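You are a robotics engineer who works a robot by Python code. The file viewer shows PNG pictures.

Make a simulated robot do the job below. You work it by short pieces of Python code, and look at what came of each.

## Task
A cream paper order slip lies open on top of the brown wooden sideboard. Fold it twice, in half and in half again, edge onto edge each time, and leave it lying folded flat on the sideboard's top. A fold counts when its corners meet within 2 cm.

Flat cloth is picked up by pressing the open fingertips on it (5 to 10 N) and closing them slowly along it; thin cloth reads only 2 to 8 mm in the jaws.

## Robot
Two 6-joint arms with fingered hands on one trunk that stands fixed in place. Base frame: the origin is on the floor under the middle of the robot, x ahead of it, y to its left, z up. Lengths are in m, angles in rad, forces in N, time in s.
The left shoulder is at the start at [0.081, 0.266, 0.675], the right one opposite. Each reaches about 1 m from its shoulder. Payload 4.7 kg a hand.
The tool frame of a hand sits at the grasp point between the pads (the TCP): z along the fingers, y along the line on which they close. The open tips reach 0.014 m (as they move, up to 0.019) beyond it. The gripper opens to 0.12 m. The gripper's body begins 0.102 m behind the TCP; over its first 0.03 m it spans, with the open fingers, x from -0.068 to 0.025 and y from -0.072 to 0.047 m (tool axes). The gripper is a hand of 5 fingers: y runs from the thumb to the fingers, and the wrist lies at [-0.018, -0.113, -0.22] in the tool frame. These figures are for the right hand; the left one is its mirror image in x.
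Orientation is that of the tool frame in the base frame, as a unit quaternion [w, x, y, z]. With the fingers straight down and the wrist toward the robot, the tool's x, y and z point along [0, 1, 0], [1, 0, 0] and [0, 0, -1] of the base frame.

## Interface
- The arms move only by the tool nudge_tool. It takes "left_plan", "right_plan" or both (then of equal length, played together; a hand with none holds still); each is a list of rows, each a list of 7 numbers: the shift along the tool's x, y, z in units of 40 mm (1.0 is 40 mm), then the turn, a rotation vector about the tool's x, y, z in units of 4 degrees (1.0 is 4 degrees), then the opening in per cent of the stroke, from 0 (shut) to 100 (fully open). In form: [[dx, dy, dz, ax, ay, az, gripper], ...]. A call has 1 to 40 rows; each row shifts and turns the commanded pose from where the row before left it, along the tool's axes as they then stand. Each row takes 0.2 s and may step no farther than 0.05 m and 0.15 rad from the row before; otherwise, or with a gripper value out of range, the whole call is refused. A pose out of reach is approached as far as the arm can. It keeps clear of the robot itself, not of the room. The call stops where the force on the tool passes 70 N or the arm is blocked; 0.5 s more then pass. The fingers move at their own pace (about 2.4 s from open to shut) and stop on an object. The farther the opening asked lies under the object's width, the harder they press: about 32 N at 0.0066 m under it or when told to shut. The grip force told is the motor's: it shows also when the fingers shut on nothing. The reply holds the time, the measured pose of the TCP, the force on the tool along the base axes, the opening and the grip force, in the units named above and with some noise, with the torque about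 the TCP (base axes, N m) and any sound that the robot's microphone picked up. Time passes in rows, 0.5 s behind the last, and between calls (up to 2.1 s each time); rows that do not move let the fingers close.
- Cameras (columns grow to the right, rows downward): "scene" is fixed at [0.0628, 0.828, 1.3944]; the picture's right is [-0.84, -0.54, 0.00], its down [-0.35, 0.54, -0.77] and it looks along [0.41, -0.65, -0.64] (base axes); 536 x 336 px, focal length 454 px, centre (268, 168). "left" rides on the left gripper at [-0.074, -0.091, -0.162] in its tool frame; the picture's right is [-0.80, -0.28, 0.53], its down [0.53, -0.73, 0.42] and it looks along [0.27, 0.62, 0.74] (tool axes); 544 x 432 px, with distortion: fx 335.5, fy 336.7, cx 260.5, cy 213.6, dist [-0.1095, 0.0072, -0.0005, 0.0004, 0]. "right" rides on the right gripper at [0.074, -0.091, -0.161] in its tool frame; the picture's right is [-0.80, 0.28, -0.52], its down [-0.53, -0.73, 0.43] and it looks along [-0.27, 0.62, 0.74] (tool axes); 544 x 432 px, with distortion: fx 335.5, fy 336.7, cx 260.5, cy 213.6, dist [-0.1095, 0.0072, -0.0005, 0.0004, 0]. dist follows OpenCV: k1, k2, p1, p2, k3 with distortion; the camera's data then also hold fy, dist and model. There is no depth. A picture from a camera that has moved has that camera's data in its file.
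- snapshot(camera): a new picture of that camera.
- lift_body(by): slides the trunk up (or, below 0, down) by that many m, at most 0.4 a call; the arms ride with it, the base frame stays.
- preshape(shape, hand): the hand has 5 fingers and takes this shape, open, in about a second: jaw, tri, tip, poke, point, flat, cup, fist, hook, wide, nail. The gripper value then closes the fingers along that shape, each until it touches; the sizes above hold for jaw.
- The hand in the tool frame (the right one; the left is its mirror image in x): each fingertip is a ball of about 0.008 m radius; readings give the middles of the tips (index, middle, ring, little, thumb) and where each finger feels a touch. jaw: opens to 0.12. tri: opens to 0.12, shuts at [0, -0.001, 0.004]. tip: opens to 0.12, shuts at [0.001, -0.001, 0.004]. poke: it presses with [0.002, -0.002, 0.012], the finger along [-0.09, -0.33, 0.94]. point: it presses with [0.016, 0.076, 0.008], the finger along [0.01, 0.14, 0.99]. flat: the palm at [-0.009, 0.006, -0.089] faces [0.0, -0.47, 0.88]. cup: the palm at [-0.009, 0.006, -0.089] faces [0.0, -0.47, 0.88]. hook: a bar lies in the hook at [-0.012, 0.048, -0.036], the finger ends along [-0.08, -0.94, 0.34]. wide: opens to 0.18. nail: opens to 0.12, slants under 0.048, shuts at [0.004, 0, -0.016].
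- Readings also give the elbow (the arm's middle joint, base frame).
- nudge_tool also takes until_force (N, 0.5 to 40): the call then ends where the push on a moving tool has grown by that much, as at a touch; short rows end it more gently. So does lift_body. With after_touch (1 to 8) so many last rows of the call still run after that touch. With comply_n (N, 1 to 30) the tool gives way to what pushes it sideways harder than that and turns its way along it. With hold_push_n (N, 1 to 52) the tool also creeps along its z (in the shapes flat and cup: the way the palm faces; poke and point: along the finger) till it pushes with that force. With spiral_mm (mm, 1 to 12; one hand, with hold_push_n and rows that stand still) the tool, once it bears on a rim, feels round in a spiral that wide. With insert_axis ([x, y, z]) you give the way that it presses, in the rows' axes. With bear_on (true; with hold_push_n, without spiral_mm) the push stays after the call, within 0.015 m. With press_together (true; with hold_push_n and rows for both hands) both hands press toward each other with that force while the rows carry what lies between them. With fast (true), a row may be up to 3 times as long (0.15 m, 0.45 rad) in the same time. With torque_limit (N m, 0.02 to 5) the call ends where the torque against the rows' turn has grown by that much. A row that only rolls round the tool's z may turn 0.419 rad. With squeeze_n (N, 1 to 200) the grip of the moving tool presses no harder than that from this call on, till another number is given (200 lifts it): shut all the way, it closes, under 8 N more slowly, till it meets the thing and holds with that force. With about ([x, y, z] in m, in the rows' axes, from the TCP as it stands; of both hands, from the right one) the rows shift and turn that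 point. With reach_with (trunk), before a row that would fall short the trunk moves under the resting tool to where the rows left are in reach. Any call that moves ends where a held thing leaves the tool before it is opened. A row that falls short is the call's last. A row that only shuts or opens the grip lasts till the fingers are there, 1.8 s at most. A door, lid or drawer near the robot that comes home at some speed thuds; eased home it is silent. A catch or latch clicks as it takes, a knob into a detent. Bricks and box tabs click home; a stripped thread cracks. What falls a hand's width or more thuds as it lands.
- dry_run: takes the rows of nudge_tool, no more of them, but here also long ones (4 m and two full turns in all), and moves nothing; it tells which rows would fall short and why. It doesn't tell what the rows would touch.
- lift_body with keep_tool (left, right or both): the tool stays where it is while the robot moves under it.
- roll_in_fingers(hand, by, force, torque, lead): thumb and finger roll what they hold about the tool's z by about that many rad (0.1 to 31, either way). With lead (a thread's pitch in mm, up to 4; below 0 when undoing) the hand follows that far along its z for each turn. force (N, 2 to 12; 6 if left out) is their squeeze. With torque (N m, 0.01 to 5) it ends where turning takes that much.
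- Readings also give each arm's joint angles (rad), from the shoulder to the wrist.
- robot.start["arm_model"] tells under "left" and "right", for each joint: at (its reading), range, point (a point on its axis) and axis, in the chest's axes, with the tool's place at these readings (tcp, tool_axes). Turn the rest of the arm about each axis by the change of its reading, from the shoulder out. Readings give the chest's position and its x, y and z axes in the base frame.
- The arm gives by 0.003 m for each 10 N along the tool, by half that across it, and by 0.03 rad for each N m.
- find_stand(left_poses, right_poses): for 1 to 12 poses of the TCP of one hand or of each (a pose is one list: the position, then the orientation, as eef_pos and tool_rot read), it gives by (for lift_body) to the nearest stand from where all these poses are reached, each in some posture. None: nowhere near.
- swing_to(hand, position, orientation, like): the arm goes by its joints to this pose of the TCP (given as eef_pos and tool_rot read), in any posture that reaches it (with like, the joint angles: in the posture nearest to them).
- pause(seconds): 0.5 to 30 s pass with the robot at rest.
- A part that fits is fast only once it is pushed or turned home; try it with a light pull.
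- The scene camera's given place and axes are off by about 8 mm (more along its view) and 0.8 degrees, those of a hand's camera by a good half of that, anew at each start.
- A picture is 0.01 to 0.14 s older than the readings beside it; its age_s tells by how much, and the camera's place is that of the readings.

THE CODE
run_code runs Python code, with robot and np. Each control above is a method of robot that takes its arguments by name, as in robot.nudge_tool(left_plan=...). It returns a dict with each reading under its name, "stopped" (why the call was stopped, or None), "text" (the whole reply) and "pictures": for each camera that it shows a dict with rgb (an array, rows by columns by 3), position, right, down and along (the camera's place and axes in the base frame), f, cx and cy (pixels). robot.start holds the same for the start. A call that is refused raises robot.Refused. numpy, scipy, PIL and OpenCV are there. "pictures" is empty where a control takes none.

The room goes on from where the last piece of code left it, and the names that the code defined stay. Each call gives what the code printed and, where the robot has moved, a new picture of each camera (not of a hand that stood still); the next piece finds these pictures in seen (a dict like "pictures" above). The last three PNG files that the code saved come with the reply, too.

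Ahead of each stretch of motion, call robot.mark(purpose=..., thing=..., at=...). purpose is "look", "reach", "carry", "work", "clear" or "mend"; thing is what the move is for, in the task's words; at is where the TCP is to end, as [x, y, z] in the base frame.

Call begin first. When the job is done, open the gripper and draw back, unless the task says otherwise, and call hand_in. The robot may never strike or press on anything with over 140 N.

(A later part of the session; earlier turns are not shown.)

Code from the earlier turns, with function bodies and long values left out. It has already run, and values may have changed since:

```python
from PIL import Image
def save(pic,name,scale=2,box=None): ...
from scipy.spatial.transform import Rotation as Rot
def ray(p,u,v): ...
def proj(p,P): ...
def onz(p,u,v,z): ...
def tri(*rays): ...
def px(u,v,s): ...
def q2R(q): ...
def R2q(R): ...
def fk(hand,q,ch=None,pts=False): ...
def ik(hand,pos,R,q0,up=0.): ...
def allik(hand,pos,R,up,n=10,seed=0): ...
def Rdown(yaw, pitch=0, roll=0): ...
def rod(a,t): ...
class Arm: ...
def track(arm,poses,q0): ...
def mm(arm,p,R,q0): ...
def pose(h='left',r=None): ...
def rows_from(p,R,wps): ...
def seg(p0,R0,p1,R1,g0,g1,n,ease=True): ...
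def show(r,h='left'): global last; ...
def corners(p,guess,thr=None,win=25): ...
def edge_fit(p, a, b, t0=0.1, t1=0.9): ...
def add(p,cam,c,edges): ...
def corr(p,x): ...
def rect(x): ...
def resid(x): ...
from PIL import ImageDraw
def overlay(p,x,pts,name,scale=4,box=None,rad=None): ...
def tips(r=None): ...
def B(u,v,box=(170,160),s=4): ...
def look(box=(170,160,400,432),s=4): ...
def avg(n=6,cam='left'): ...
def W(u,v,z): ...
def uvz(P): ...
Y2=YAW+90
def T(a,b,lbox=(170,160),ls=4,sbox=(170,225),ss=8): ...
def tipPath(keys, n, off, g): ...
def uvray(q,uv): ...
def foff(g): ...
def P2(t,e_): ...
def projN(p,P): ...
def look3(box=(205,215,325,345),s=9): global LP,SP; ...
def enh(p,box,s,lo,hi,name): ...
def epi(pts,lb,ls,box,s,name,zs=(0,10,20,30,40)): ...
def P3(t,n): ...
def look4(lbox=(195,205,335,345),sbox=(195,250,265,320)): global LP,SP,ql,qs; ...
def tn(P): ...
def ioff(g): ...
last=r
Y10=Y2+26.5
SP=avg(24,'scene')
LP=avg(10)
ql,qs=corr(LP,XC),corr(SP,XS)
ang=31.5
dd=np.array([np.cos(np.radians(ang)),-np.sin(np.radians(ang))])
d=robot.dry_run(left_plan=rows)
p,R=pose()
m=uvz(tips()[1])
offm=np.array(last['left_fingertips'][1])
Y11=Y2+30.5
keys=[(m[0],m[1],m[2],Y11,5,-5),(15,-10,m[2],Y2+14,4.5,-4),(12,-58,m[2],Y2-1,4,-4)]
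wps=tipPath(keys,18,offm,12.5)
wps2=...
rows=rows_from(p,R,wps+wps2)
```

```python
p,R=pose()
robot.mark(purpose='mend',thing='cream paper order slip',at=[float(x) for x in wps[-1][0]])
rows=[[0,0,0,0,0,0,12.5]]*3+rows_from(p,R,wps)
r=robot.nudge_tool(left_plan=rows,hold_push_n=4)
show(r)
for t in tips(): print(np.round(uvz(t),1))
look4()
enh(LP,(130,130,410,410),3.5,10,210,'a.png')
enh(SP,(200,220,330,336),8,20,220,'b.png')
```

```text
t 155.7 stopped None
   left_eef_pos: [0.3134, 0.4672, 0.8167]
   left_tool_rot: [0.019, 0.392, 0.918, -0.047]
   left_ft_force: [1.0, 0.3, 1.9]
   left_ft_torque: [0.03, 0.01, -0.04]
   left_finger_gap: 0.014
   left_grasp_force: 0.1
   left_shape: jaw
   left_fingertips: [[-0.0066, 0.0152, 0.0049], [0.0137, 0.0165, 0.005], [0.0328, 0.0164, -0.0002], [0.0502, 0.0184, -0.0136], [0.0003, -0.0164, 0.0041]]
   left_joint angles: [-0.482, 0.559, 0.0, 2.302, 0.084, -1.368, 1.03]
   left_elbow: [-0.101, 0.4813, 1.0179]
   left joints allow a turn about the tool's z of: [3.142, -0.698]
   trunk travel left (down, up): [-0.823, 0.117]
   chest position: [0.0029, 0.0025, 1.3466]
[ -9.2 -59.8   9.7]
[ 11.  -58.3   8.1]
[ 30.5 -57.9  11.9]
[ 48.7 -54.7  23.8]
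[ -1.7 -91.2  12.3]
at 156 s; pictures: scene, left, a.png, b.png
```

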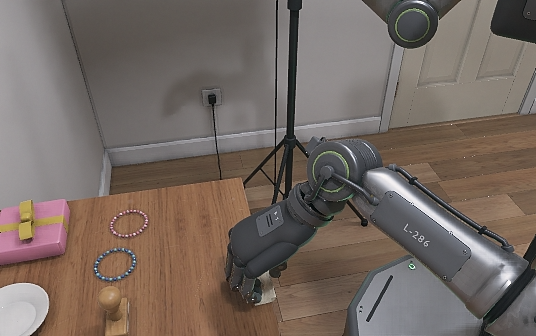

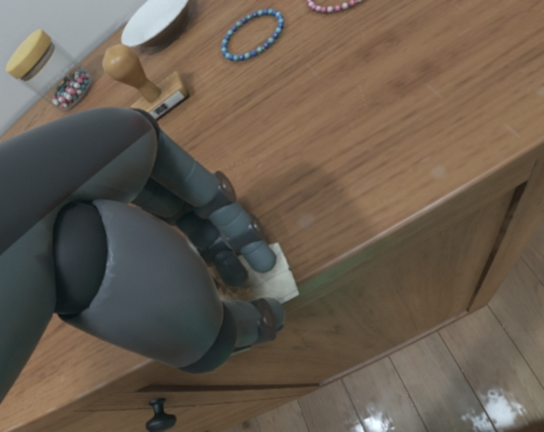

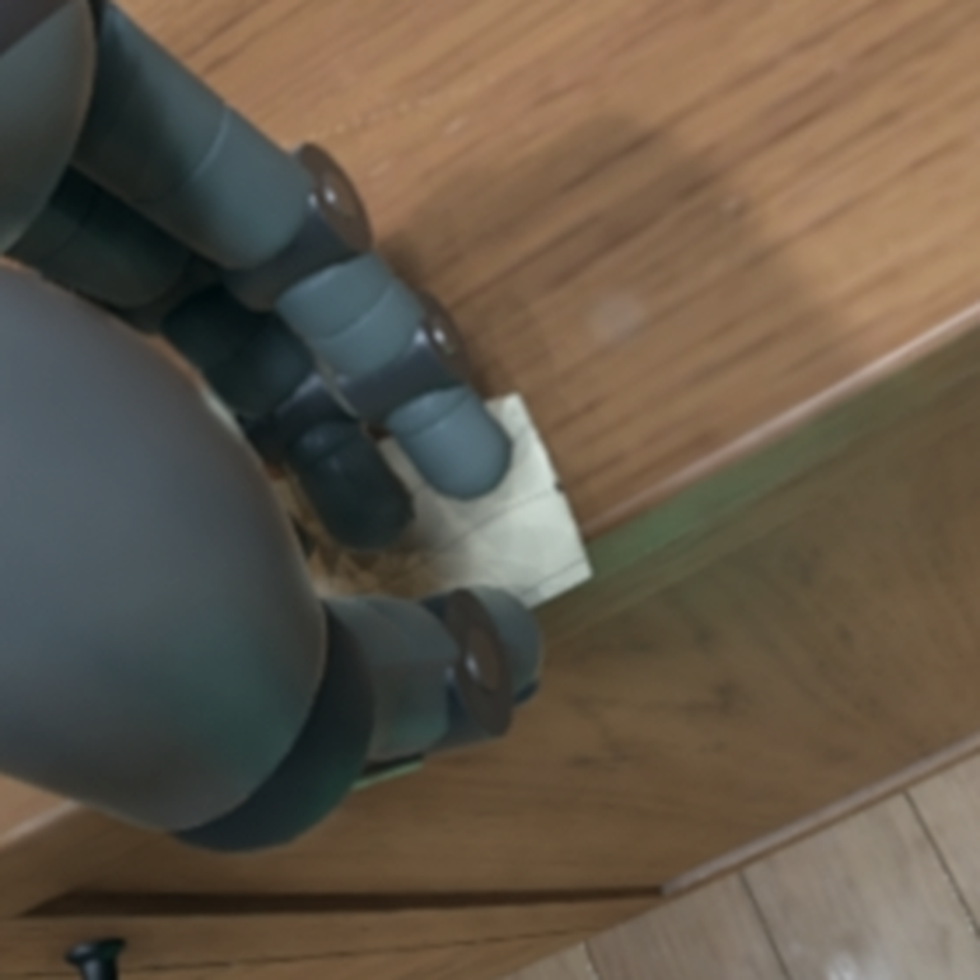

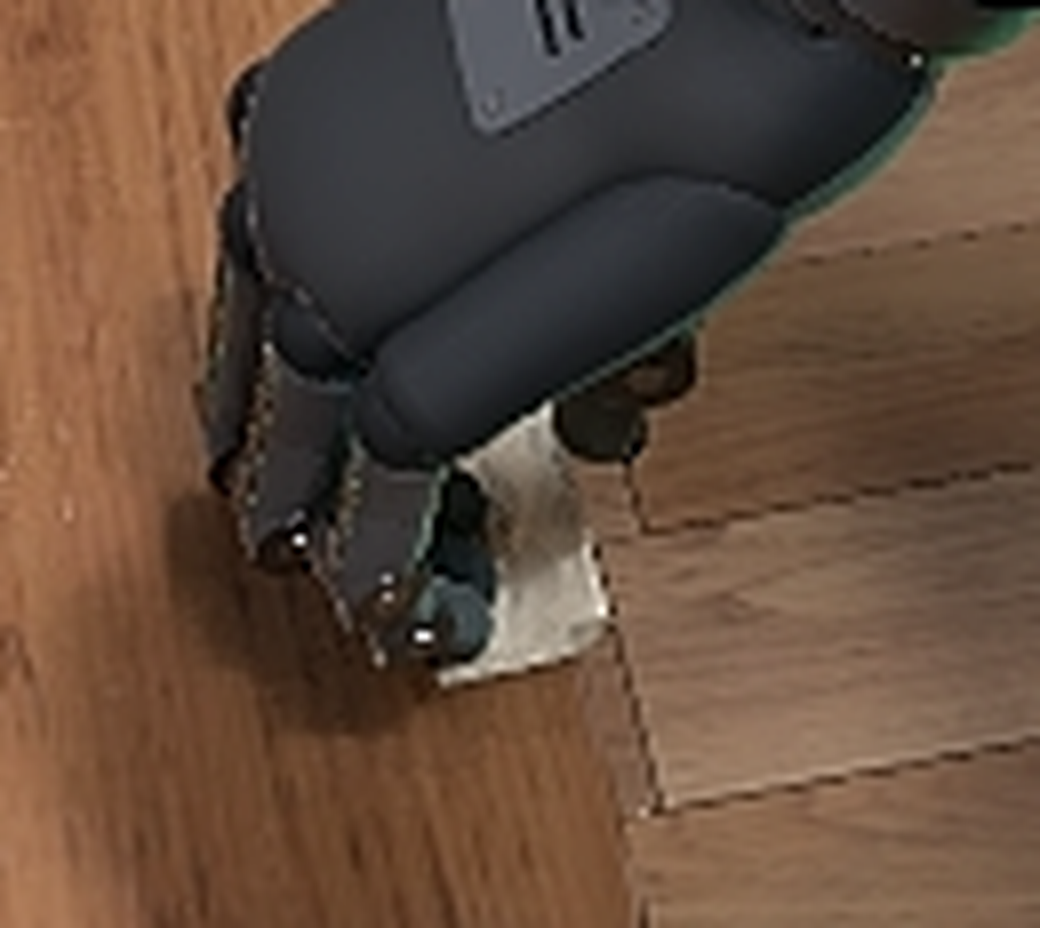

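```python
def L(u,v,z,box=(130,130),s=3.5): return np.round(uvz(onz(ql,*B(u,v,box,s),0.8015+z/1000)),1)
def S(u,v,z,box=(200,220),s=8): return np.round(uvz(onz(qs,*B(u,v,box,s),0.8015+z/1000)),1)
print('cam',uvz(ql['position']))
print('edge L',[L(*a,0) for a in [(590,518),(800,405),(975,308)]])
print('edge L low',[L(*a,-2) for a in [(590,541),(800,424),(975,324)]])
for z in (2,5,8): print(z,[L(*a,z) for a in [(520,395),(558,487),(592,577),(530,607)]])
print('edge S',[S(*a,0) for a in [(578,680),(600,800),(625,920)]],[S(*a,0) for a in [(505,130),(480,20)]])
for z in (2,5,8): print(z,[S(*a,z) for a in [(440,685),(578,657),(607,618),(595,545),(553,402)]])
enh(LP,(240,220,320,310),11,10,210,'a.png')
enh(SP,(240,255,295,320),15,20,220,'b.png')
```

```text
cam [ -63.9548 -149.9117  179.2763]
edge L [array([-24. , -75.6,   0. ]), array([-62.8, -76.2,   0. ]), array([-93.6, -76.5,   0. ])]
edge L low [array([-21.9, -78.3,  -2. ]), array([-61.2, -78.2,  -2. ]), array([-92.5, -78. ,  -2. ])]
2 [array([-21.9, -49.9,   2. ]), array([-21.6, -68.8,   2. ]), array([-20.8, -85.4,   2. ]), array([ -9.2, -85. ,   2. ])]
5 [array([-22.6, -51.6,   5. ]), array([-22.3, -70.2,   5. ]), array([-21.5, -86.5,   5. ]), array([-10.2, -86.1,   5. ])]
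8 [array([-23.3, -53.3,   8. ]), array([-23. , -71.5,   8. ]), array([-22.2, -87.6,   8. ]), array([-11.1, -87.2,   8. ])]
edge S [array([ 46.9, -77.1,   0. ]), array([ 72.5, -75.7,   0. ]), array([ 96.8, -74.9,   0. ])] [array([-91.2, -90.5,   0. ]), array([-124.6,  -91.4,    0. ])]
2 [array([ 43.8, -51.2,   2. ]), array([ 43.3, -77.9,   2. ]), array([ 36. , -85.1,   2. ]), array([ 19.4, -86.4,   2. ]), array([-15.9, -85.4,   2. ])]
5 [array([ 45.8, -50.9,   5. ]), array([ 45.3, -77.4,   5. ]), array([ 38. , -84.6,   5. ]), array([ 21.5, -85.9,   5. ]), array([-13.6, -85. ,   5. ])]
8 [array([ 47.8, -50.6,   8. ]), array([ 47.2, -77. ,   8. ]), array([ 40.1, -84.2,   8. ]), array([ 23.6, -85.5,   8. ]), array([-11.4, -84.5,   8. ])]
at 156 s; pictures: a.png, b.png
```

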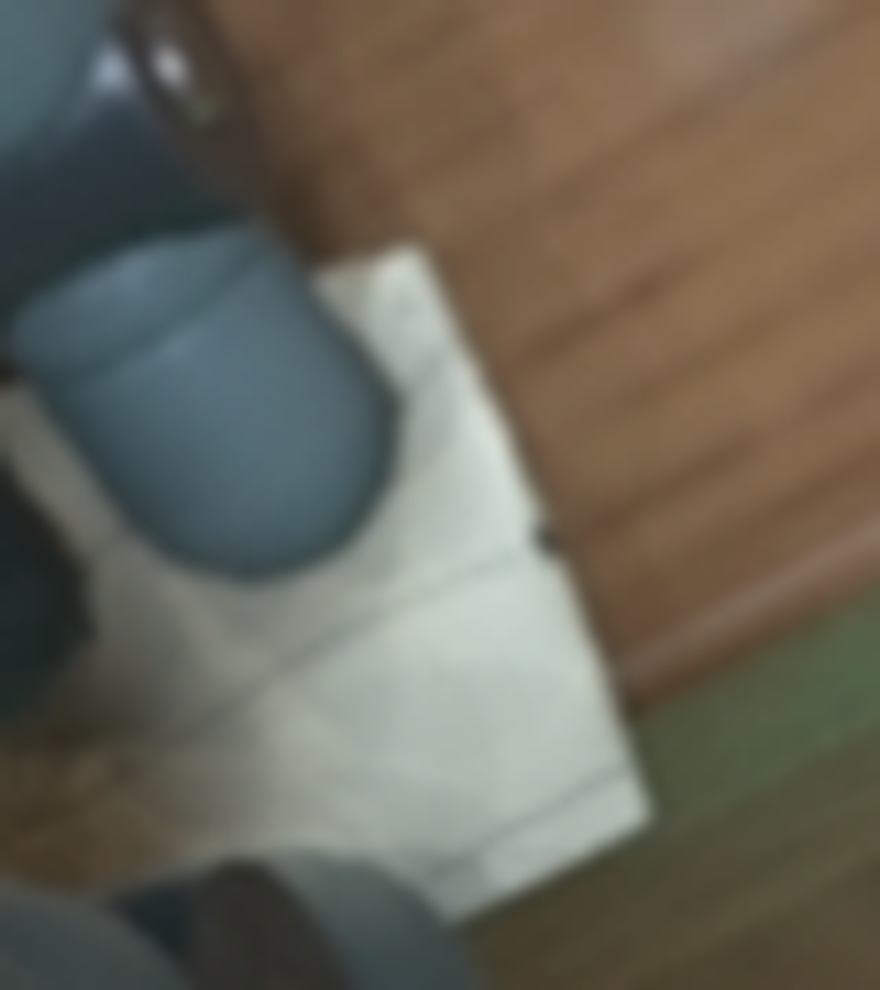

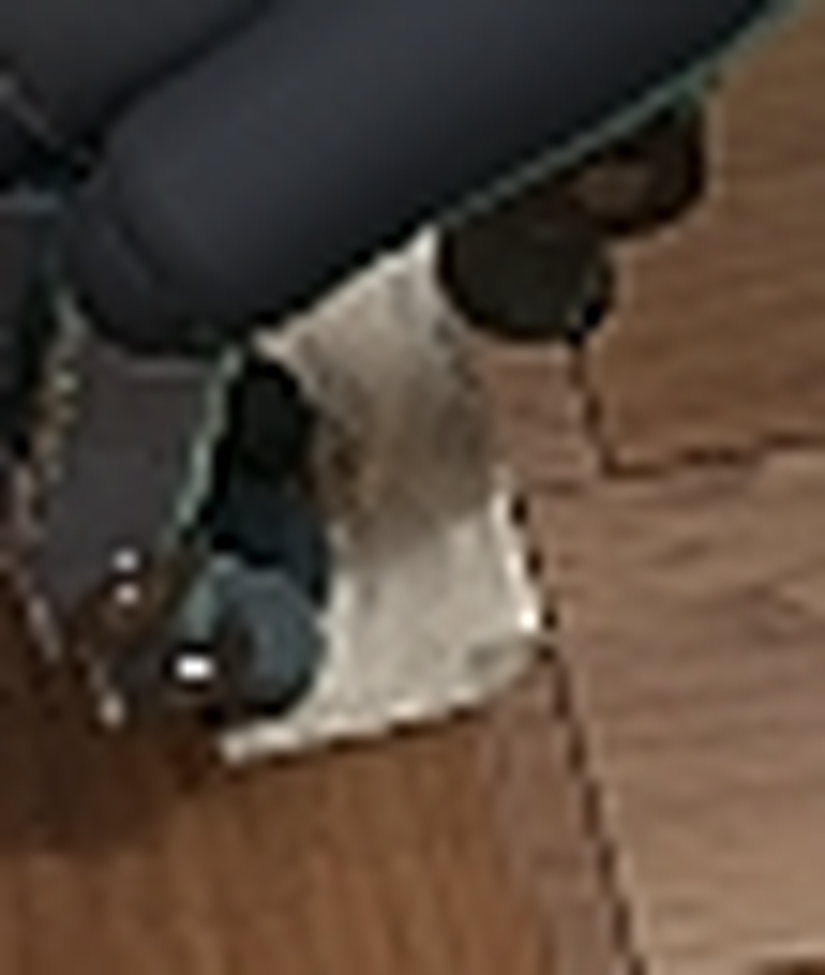

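```python
def over(p,q,box,s,name,extra=[],lo=10,hi=210):
    im=p['rgb'][box[1]:box[3],box[0]:box[2]].astype(float);im=np.clip((im-lo)/(hi-lo),0,1)*255
    im=Image.fromarray(im.astype(np.uint8)).resize((int((box[2]-box[0])*s),int((box[3]-box[1])*s)),Image.LANCZOS);d=ImageDraw.Draw(im)
    for t in tips():
        u,v=(proj(q,t)-box[:2]+0.5)*s;dist=(t-q['position'])@q['along'];r_=0.008*q['f']/dist*s;d.ellipse([u-r_,v-r_,u+r_,v+r_],outline=(255,255,255))
        a=uvz(t);u,v=(proj(q,W(a[0],a[1],1))-box[:2]+0.5)*s;d.ellipse([u-3,v-3,u+3,v+3],outline=(255,0,0))
    for L_ in extra:
        d.line([tuple((proj(q,W(*a))-box[:2]+0.5)*s) for a in L_],fill=(0,255,0))
    im.save(name)
ex=[[(u,-77.5,0) for u in range(-60,70,10)]]
over(LP,ql,(200,210,330,330),7.5,'a.png',ex);over(SP,qs,(235,255,295,320),15,'b.png',ex)
```

```text
at 156 s; pictures: a.png, b.png
```

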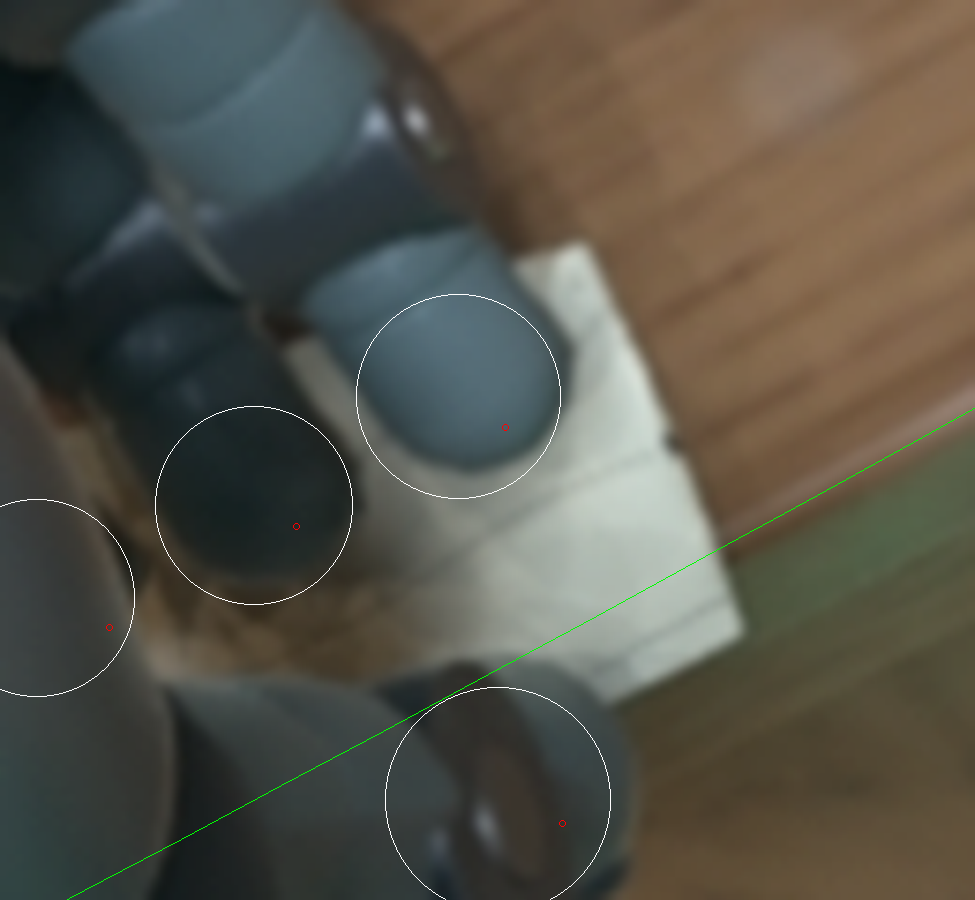

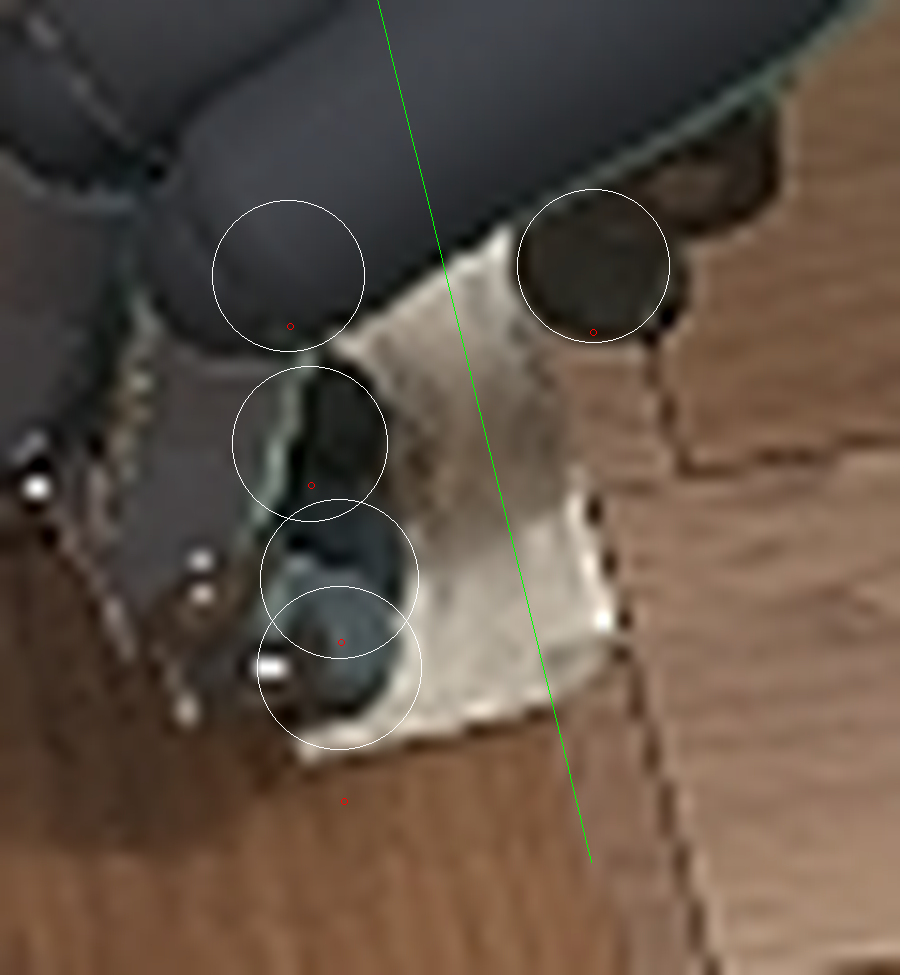

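```python
p,R=pose()
def ypr(R):
    from scipy.optimize import least_squares
    return least_squares(lambda a:Rot.from_matrix(Rdown(*a).T@R).as_rotvec(),[Y2,0,0]).x
a=ypr(R);print(a,Y2)
offm=np.array(last['left_fingertips'][1]);m=uvz(tips()[1])
w1=tipPath([(m[0],m[1],m[2],*a),(m[0],m[1]-8.7,m[2],a[0],a[1],-3.5)],4,offm,12.5)
w2=tipPath([(m[0],m[1]-8.7,m[2],a[0],a[1],-3.5),(m[0],m[1]-8.7-8*np.radians(a[1]+28),m[2],a[0],-28,-3)],12,offm,12.5)
rows=[[0,0,0,0,0,0,12.5]]+rows_from(p,R,w1+w2)+[[0,0,0,0,0,0,12.5]]*2
robot.mark(purpose='mend',thing='cream paper order slip',at=[float(x) for x in w2[-1][0]])
r=robot.nudge_tool(left_plan=rows,hold_push_n=7)
show(r)
for t in tips(): print(np.round(uvz(t),1))
look4()
over(LP,ql,(200,210,330,330),7.5,'a.png',ex);over(SP,qs,(235,255,305,325),14,'b.png',ex)
```

```text
[43.6058  4.0985 -4.1283] 44.49903640961284
t 159.8 stopped None
   left_eef_pos: [0.3036, 0.4568, 0.806]
   left_tool_rot: [0.119, 0.39, 0.888, 0.214]
   left_ft_force: [-0.7, -0.3, 5.8]
   left_mean force: [-0.93, -0.05, 5.6]
   left_ft_torque: [0.12, 0.0, 0.02]
   left_finger_gap: 0.0157
   left_grasp_force: 0.0
   left_shape: jaw
   left_fingertips: [[-0.0066, 0.0171, 0.0041], [0.012, 0.0167, 0.0047], [0.0328, 0.0164, -0.0002], [0.0502, 0.0184, -0.0136], [0.0003, -0.0164, 0.0041]]
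   left_joint angles: [-0.688, 0.108, 0.0, 2.171, -0.782, -0.672, 1.127]
   left_elbow: [-0.1863, 0.2886, 0.9977]
   left joints allow a turn about the tool's z of: [3.316, -1.745]
   trunk travel left (down, up): [-0.823, 0.117]
   chest position: [0.0021, 0.0005, 1.3465]
[ -9.7 -72.2   9.3]
[  8.8 -71.4   7.7]
[ 29.9 -73.   11. ]
[ 48.  -76.8  22.9]
[  -2.2 -101.4   -6.9]
at 160 s; pictures: scene, left, a.png, b.png
```

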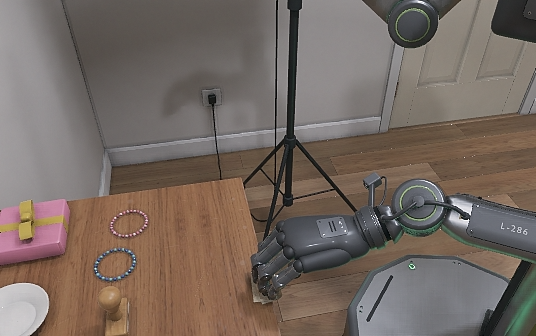

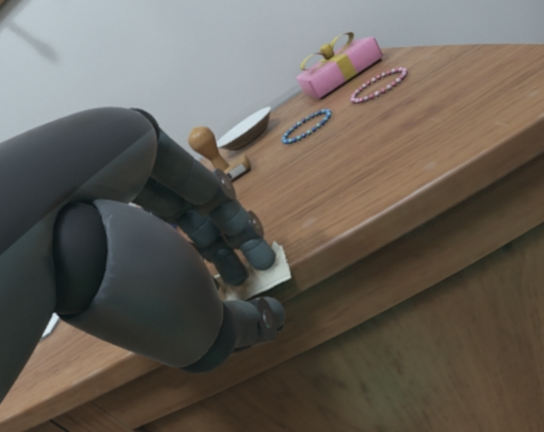

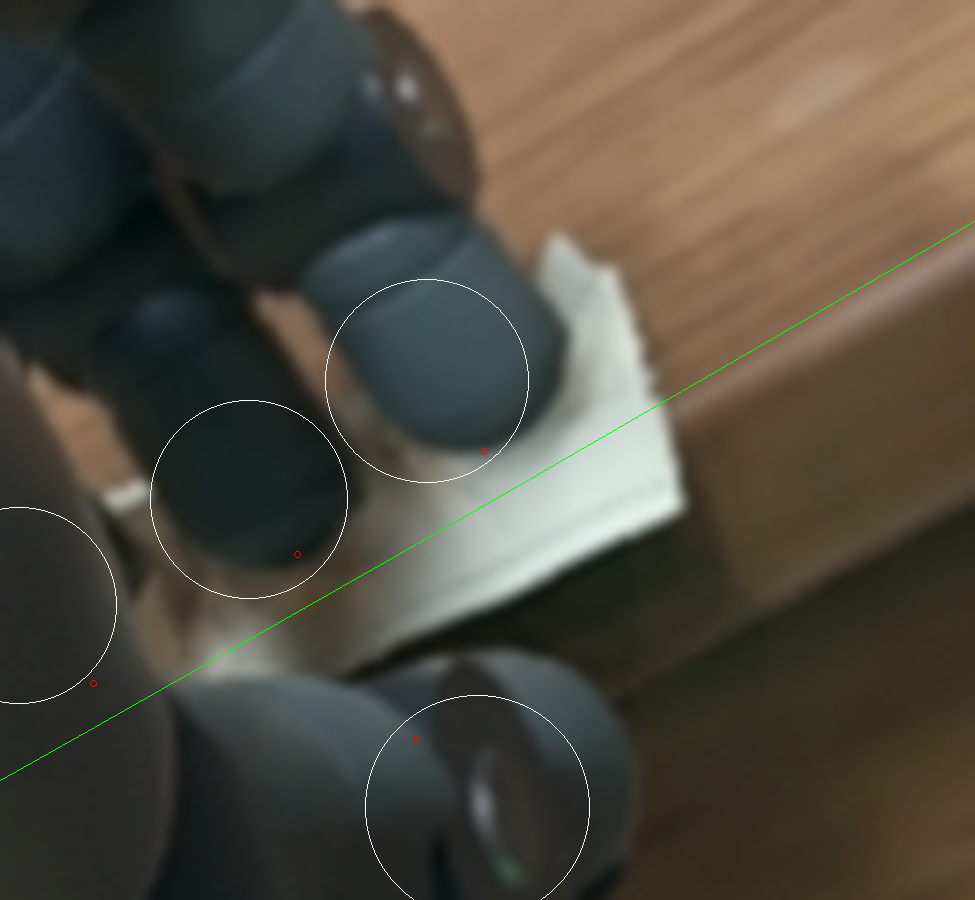

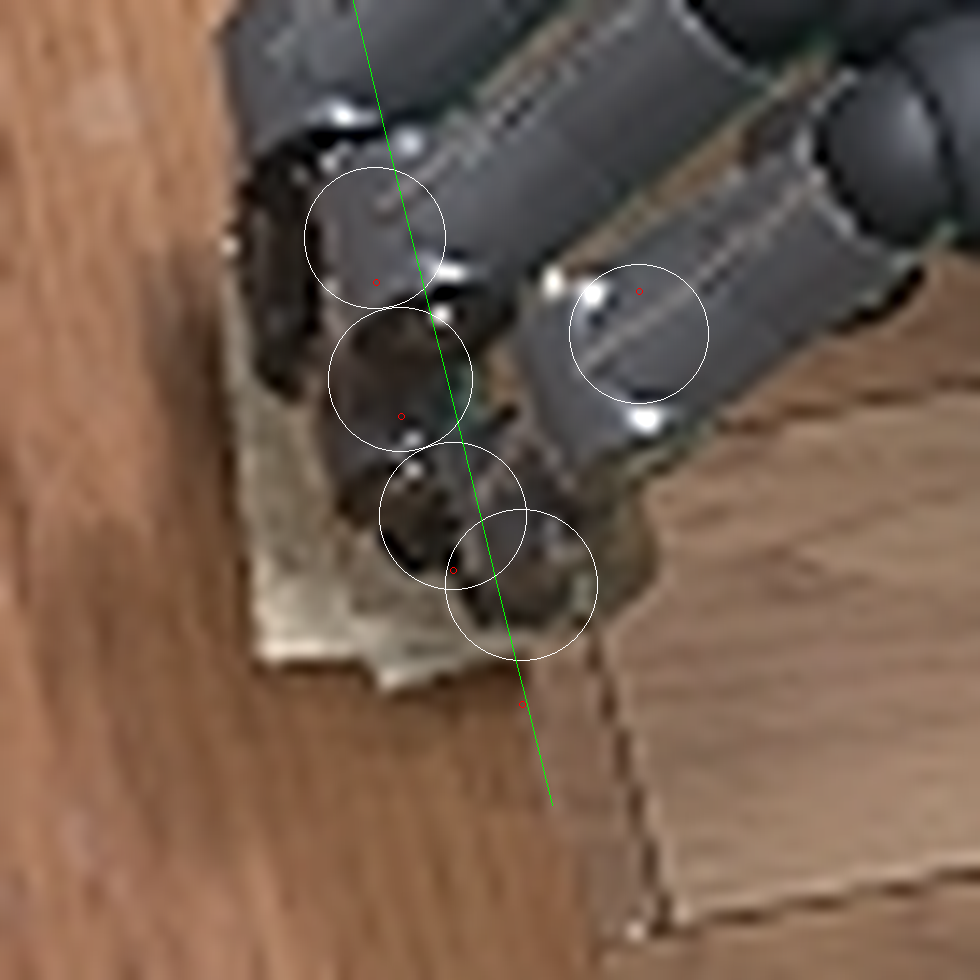

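```python
lb=(200,210);ls=7.5;sb=(235,255);ss=14
print('cam',uvz(ql['position']))
for z in (-4,0,2,5,8): print(z,[L(*a,z,lb,ls) for a in [(558,232),(613,270),(655,385),(685,510),(500,600),(360,670)]])
print('edge',[L(*a,0,lb,ls) for a in [(670,395),(975,222)]],[L(*a,-3,lb,ls) for a in [(680,440),(975,275)]])
for z in (-4,0,2,5,8): print(z,[S(*a,z,sb,ss) for a in [(262,655),(385,688),(600,635),(660,565),(645,490),(228,300)]])
enh(LP,(200,210,330,330),7.5,0,160,'a.png');enh(SP,(235,255,305,325),14,10,170,'b.png')
```

```text
cam [ -67.9268 -239.8     102.1471]
-4 [array([-16.6, -36.7,  -4. ]), array([-21.4, -48.3,  -4. ]), array([-23.3, -68.4,  -4. ]), array([-23.8, -85.8,  -4. ]), array([ -7.2, -84.2,  -4. ]), array([  6. , -83.1,  -4. ])]
0 [array([-18.5, -44.4,   0. ]), array([-23.2, -55.5,   0. ]), array([-25. , -74.8,   0. ]), array([-25.4, -91.6,   0. ]), array([ -9.5, -90. ,   0. ]), array([  3.2, -89.1,   0. ])]
2 [array([-19.5, -48.2,   2. ]), array([-24. , -59.1,   2. ]), array([-25.8, -78.1,   2. ]), array([-26.3, -94.5,   2. ]), array([-10.6, -92.9,   2. ]), array([  1.8, -92. ,   2. ])]
5 [array([-20.9, -53.9,   5. ]), array([-25.4, -64.6,   5. ]), array([-27.1, -82.9,   5. ]), array([-27.5, -98.8,   5. ]), array([-12.3, -97.3,   5. ]), array([ -0.3, -96.4,   5. ])]
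8 [array([-22.4, -59.7,   8. ]), array([-26.7, -70. ,   8. ]), array([-28.3, -87.8,   8. ]), array([ -28.8, -103.2,    8. ]), array([ -14. , -101.7,    8. ]), array([  -2.3, -100.9,    8. ])]
edge [array([-26. , -77.2,   0. ]), array([-53. , -77.7,   0. ])] [array([-24.9, -78.7,  -3. ]), array([-51. , -79.3,  -3. ])]
-4 [array([ 32.8, -51. ,  -4. ]), array([ 39.7, -63.4,  -4. ]), array([ 38. , -87.7,  -4. ]), array([ 30.7, -96.2,  -4. ]), array([ 20.7, -96.8,  -4. ]), array([-14.5, -55.7,  -4. ])]
0 [array([ 35.5, -50.7,   0. ]), array([ 42.3, -62.9,   0. ]), array([ 40.7, -87.1,   0. ]), array([ 33.3, -95.5,   0. ]), array([ 23.5, -96.1,   0. ]), array([-11.5, -55.3,   0. ])]
2 [array([ 36.8, -50.5,   2. ]), array([ 43.6, -62.7,   2. ]), array([ 42. , -86.8,   2. ]), array([ 34.7, -95.2,   2. ]), array([ 24.9, -95.8,   2. ]), array([-10.1, -55.1,   2. ])]
5 [array([ 38.8, -50.2,   5. ]), array([ 45.6, -62.4,   5. ]), array([ 44. , -86.3,   5. ]), array([ 36.7, -94.7,   5. ]), array([ 26.9, -95.3,   5. ]), array([ -7.8, -54.8,   5. ])]
8 [array([ 40.8, -49.9,   8. ]), array([ 47.6, -62. ,   8. ]), array([ 45.9, -85.9,   8. ]), array([ 38.7, -94.2,   8. ]), array([ 29. , -94.7,   8. ]), array([ -5.6, -54.5,   8. ])]
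at 160 s; pictures: a.png, b.png
```

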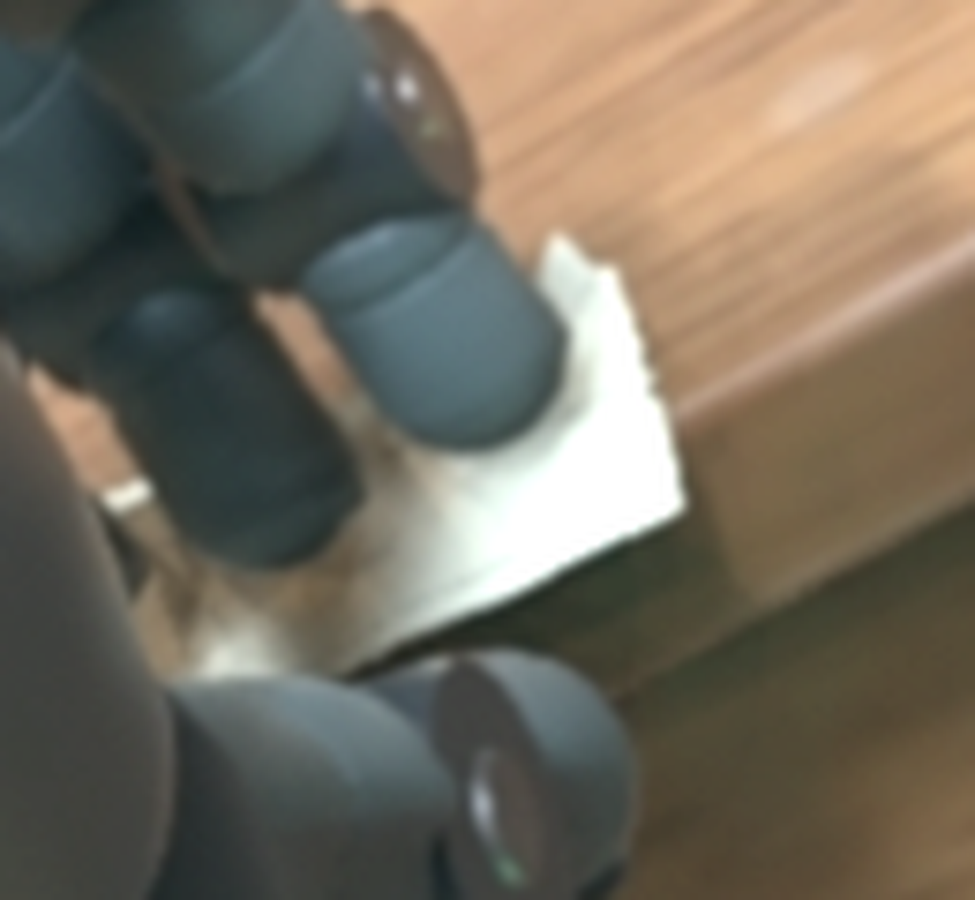

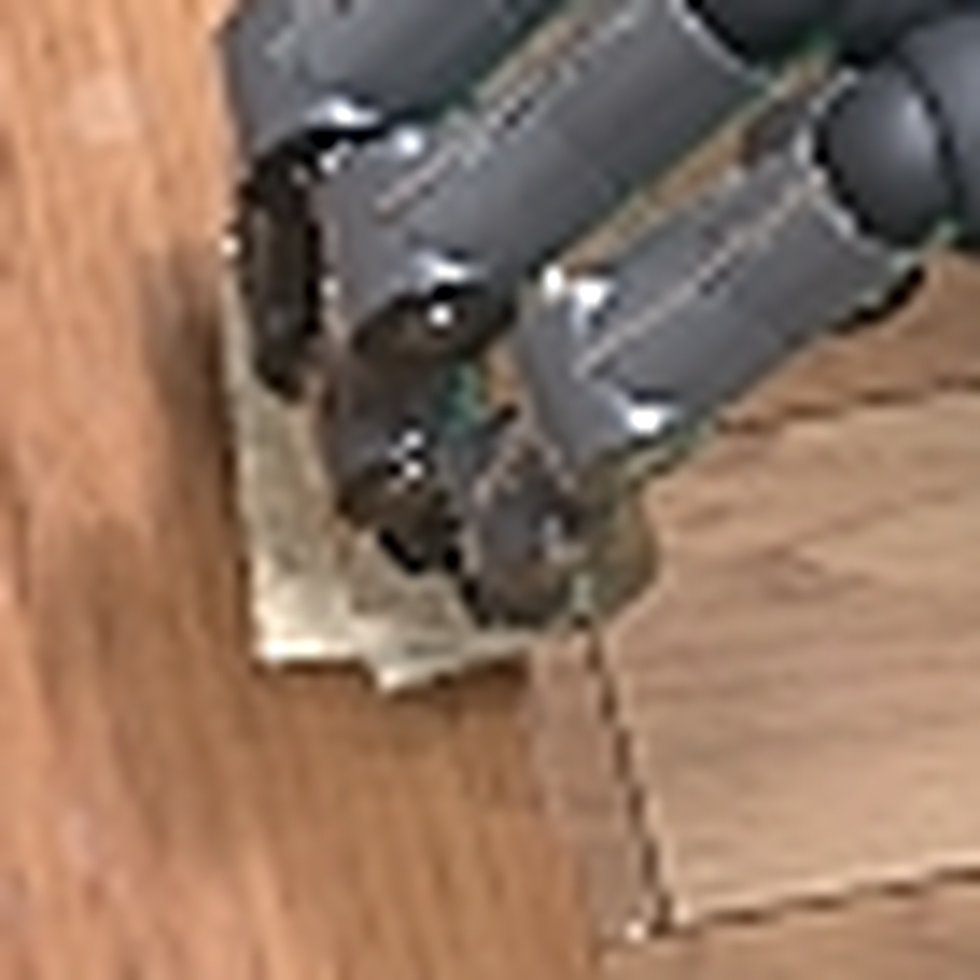

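```python
p,R=pose();a=ypr(R);print(a)
offm=np.array(last['left_fingertips'][1]);m=uvz(tips()[1])
w1=tipPath([(m[0],m[1],m[2],*a),(m[0]+1,m[1]+8.5,m[2],a[0],6,-3.5)],11,offm,12.5)
rows=rows_from(p,R,w1)+[[0,0,0,0,0,0,8.5]]*3
robot.mark(purpose='mend',thing='cream paper order slip',at=[float(x) for x in w1[-1][0]])
r=robot.nudge_tool(left_plan=rows,hold_push_n=3)
show(r)
for t in tips(): print(np.round(uvz(t),1))
look4()
over(LP,ql,(200,210,330,330),7.5,'a.png',ex);over(SP,qs,(235,255,305,325),14,'b.png',ex)
```

```text
[ 43.3044 -28.2032  -2.8877]
t 163.4 stopped None
   left_eef_pos: [0.3093, 0.4657, 0.8146]
   left_tool_rot: [0.006, 0.393, 0.918, -0.062]
   left_ft_force: [-0.2, -0.2, 2.8]
   left_mean force: [0.03, -0.61, 2.85]
   left_ft_torque: [0.01, -0.02, -0.05]
   left_finger_gap: 0.0085
   left_grasp_force: 1.4
   left_shape: jaw
   left_fingertips: [[-0.0075, 0.01, 0.0041], [0.0124, 0.0092, 0.0041], [0.0327, 0.0077, -0.0004], [0.0498, 0.0116, -0.0135], [-0.0005, -0.0082, 0.002]]
   left_joint angles: [-0.473, 0.565, 0.0, 2.302, 0.117, -1.403, 1.021]
   left_elbow: [-0.0983, 0.4862, 1.017]
   left joints allow a turn about the tool's z of: [2.967, -0.698]
   trunk travel left (down, up): [-0.823, 0.117]
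   chest position: [0.0035, 0.0018, 1.3475]
[ -8.1 -69.2   8.4]
[ 11.8 -69.7   7.3]
[ 32.3 -70.5  10.7]
[ 50.1 -65.   22.3]
[ -0.7 -86.9  12. ]
at 163 s; pictures: scene, left, a.png, b.png
```

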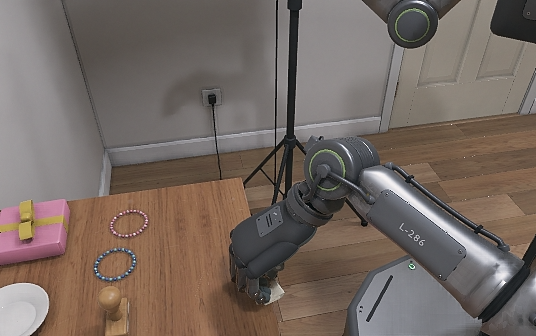

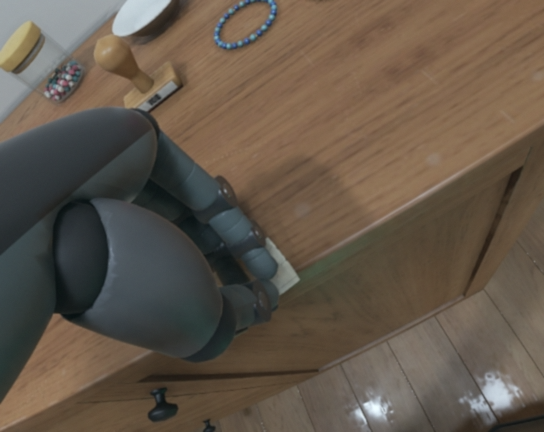

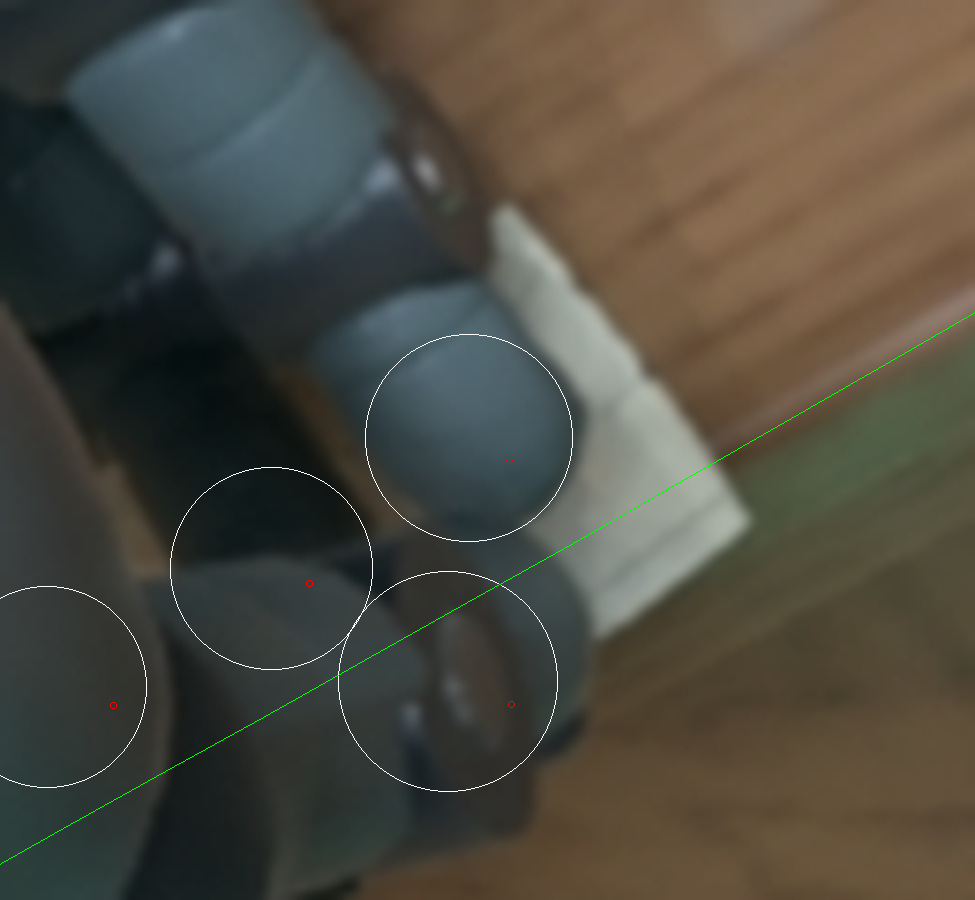

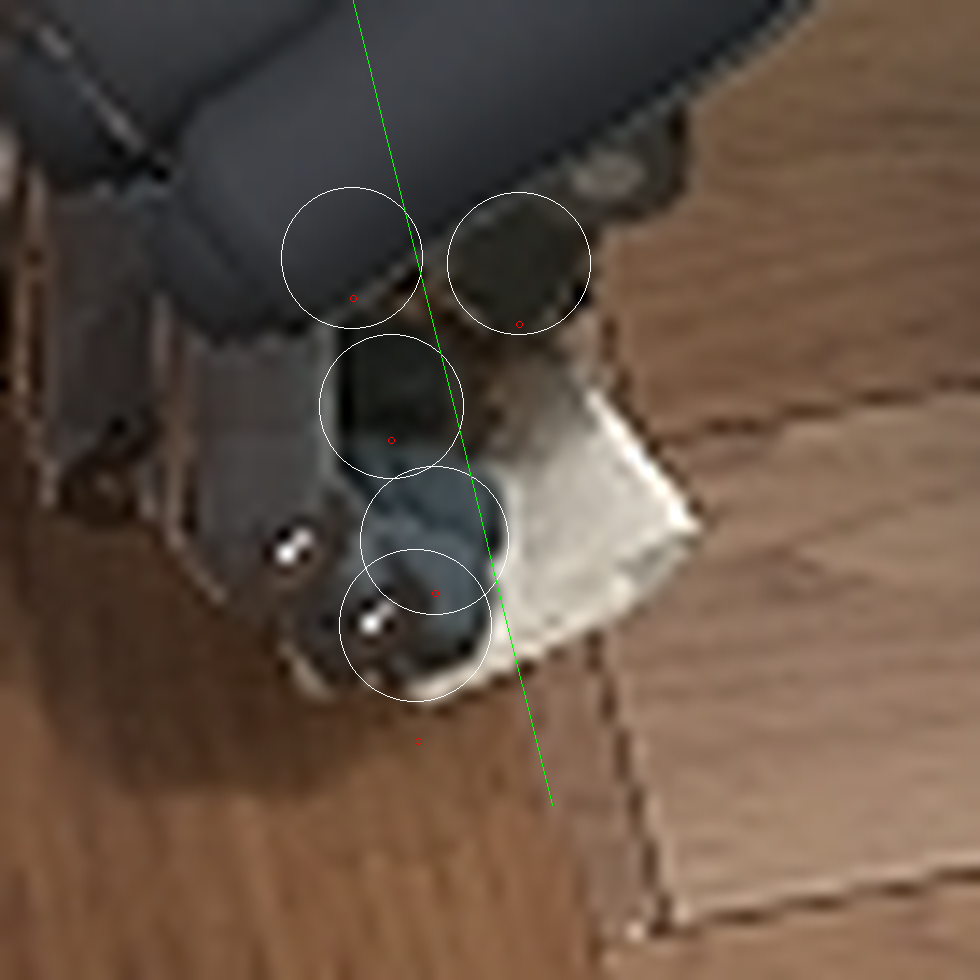

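```python
for z in (0,2,5,8): print(z,[L(*a,z,lb,ls) for a in [(510,203),(650,380),(752,520),(597,640)]])
print('edge',[L(*a,0,lb,ls) for a in [(720,440),(975,292)]],[L(*a,-3,lb,ls) for a in [(745,480),(975,335)]])
for z in (0,2,5,8): print(z,[S(*a,z,sb,ss) for a in [(315,695),(420,705),(620,615),(697,527),(600,395)]])
enh(LP,(200,210,330,330),7.5,0,190,'a.png');enh(SP,(235,255,305,325),14,10,200,'b.png')
```

```text
0 [array([-16.5, -48.5,   0. ]), array([-21.1, -68.8,   0. ]), array([-23.8, -83.1,   0. ]), array([ -8.7, -85.4,   0. ])]
2 [array([-17. , -49.7,   2. ]), array([-21.6, -69.7,   2. ]), array([-24.3, -83.8,   2. ]), array([ -9.4, -86.1,   2. ])]
5 [array([-17.8, -51.3,   5. ]), array([-22.3, -71.1,   5. ]), array([-25. , -84.9,   5. ]), array([-10.3, -87.2,   5. ])]
8 [array([-18.6, -53. ,   8. ]), array([-23.1, -72.4,   8. ]), array([-25.7, -86.1,   8. ]), array([-11.2, -88.3,   8. ])]
edge [array([-24.2, -76.2,   0. ]), array([-47. , -76.1,   0. ])] [array([-24. , -78.9,  -3. ]), array([-45.1, -77.9,  -3. ])]
0 [array([ 41.6, -55.4,   0. ]), array([ 45.2, -66.2,   0. ]), array([ 38.7, -89.8,   0. ]), array([  29.4, -100.6,    0. ]), array([ 10.1, -94. ,   0. ])]
2 [array([ 42.9, -55.2,   2. ]), array([ 46.5, -66. ,   2. ]), array([ 40. , -89.5,   2. ]), array([  30.8, -100.3,    2. ]), array([ 11.5, -93.7,   2. ])]
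5 [array([ 44.9, -54.9,   5. ]), array([ 48.4, -65.6,   5. ]), array([ 42., -89.,   5.]), array([ 32.8, -99.7,   5. ]), array([ 13.6, -93.2,   5. ])]
8 [array([ 46.8, -54.6,   8. ]), array([ 50.4, -65.3,   8. ]), array([ 44. , -88.5,   8. ]), array([ 34.8, -99.2,   8. ]), array([ 15.8, -92.7,   8. ])]
at 163 s; pictures: a.png, b.png
```

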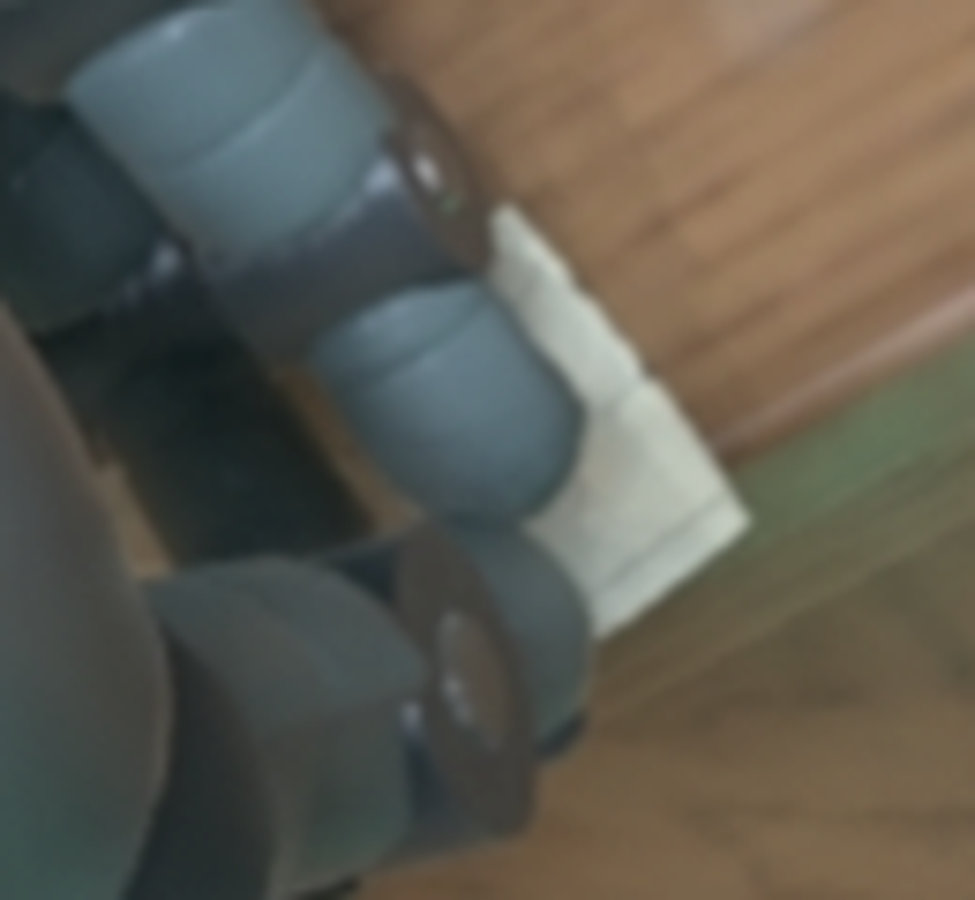

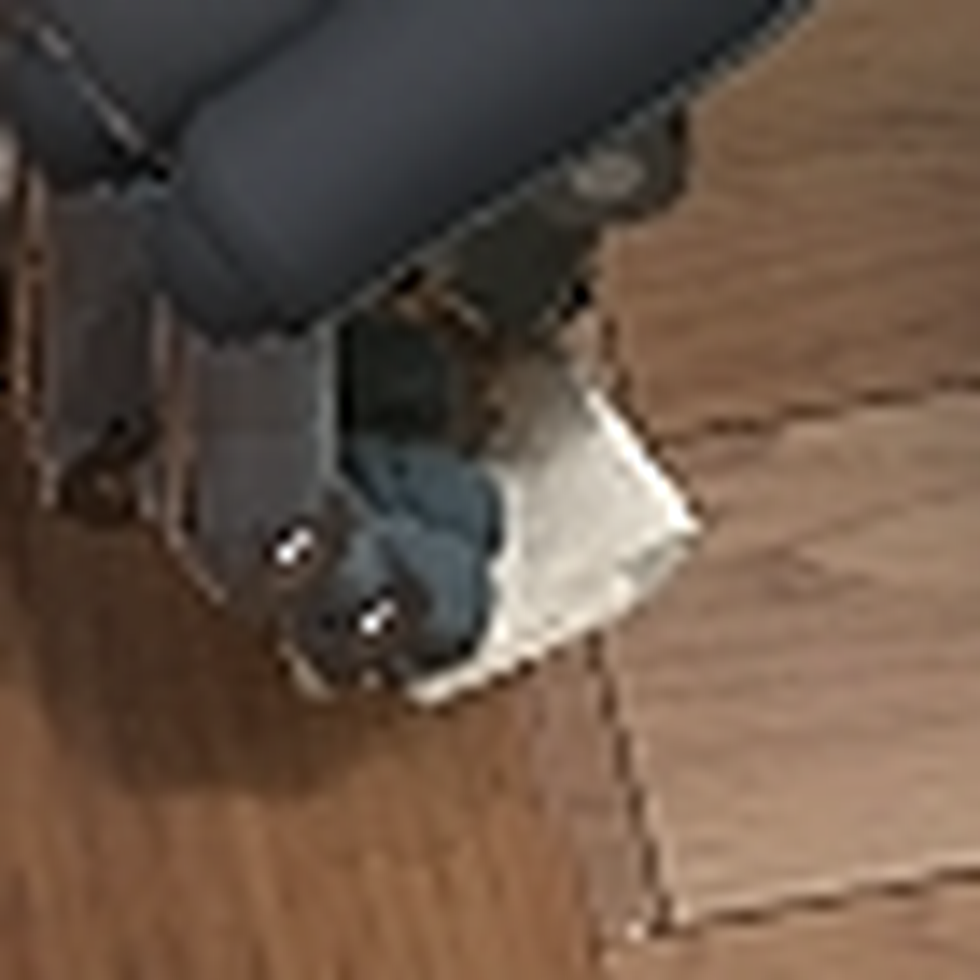

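```python
p,R=pose();a=ypr(R);print(a)
offm=np.array(last['left_fingertips'][1]);m=uvz(tips()[1])
w1=tipPath([(m[0],m[1],m[2],*a),(m[0],-49,m[2],a[0]-15,5,-2)],8,offm,8.5)
rows=rows_from(p,R,w1)
robot.mark(purpose='mend',thing='cream paper order slip',at=[float(x) for x in w1[-1][0]])
r=robot.nudge_tool(left_plan=rows,hold_push_n=4)
show(r)
for t in tips(): print(np.round(uvz(t),1))
look4()
over(LP,ql,(200,210,330,330),7.5,'a.png',ex);over(SP,qs,(225,255,295,325),14,'b.png',ex)
```

```text
[43.4598  6.2577 -3.4423]
t 164.2 stopped stopped in row 2 (left hand): the held thing left the tool; the commanded pose is now the measured one
   left_eef_pos: [0.3094, 0.465, 0.8159]
   left_tool_rot: [0.005, 0.394, 0.917, -0.061]
   left_ft_force: [-0.2, -0.5, 2.3]
   left_ft_torque: [0.03, 0.0, 0.02]
   left_finger_gap: 0.0108
   left_grasp_force: 0.0
   left_shape: jaw
   left_fingertips: [[-0.0065, 0.0133, 0.0046], [0.013, 0.0137, 0.0046], [0.0329, 0.0143, 0.0003], [0.0497, 0.016, -0.0143], [0.0, -0.0152, 0.0042]]
   left_joint angles: [-0.473, 0.569, 0.0, 2.304, 0.119, -1.407, 1.023]
   left_elbow: [-0.0988, 0.4838, 1.0161]
   left joints allow a turn about the tool's z of: [2.967, -0.698]
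   trunk travel left (down, up): [-0.823, 0.117]
   chest position: [0.0034, 0.0015, 1.3475]
   stopped in row 2 (left hand): the held thing left the tool; the commanded pose is now the measured one
[ -7.8 -66.3   8.8]
[ 11.7 -65.7   7.6]
[ 31.8 -64.3  10.7]
[ 49.3 -60.8  24. ]
[ -0.7 -94.5  11.9]
at 164 s; pictures: scene, a.png, b.png
```

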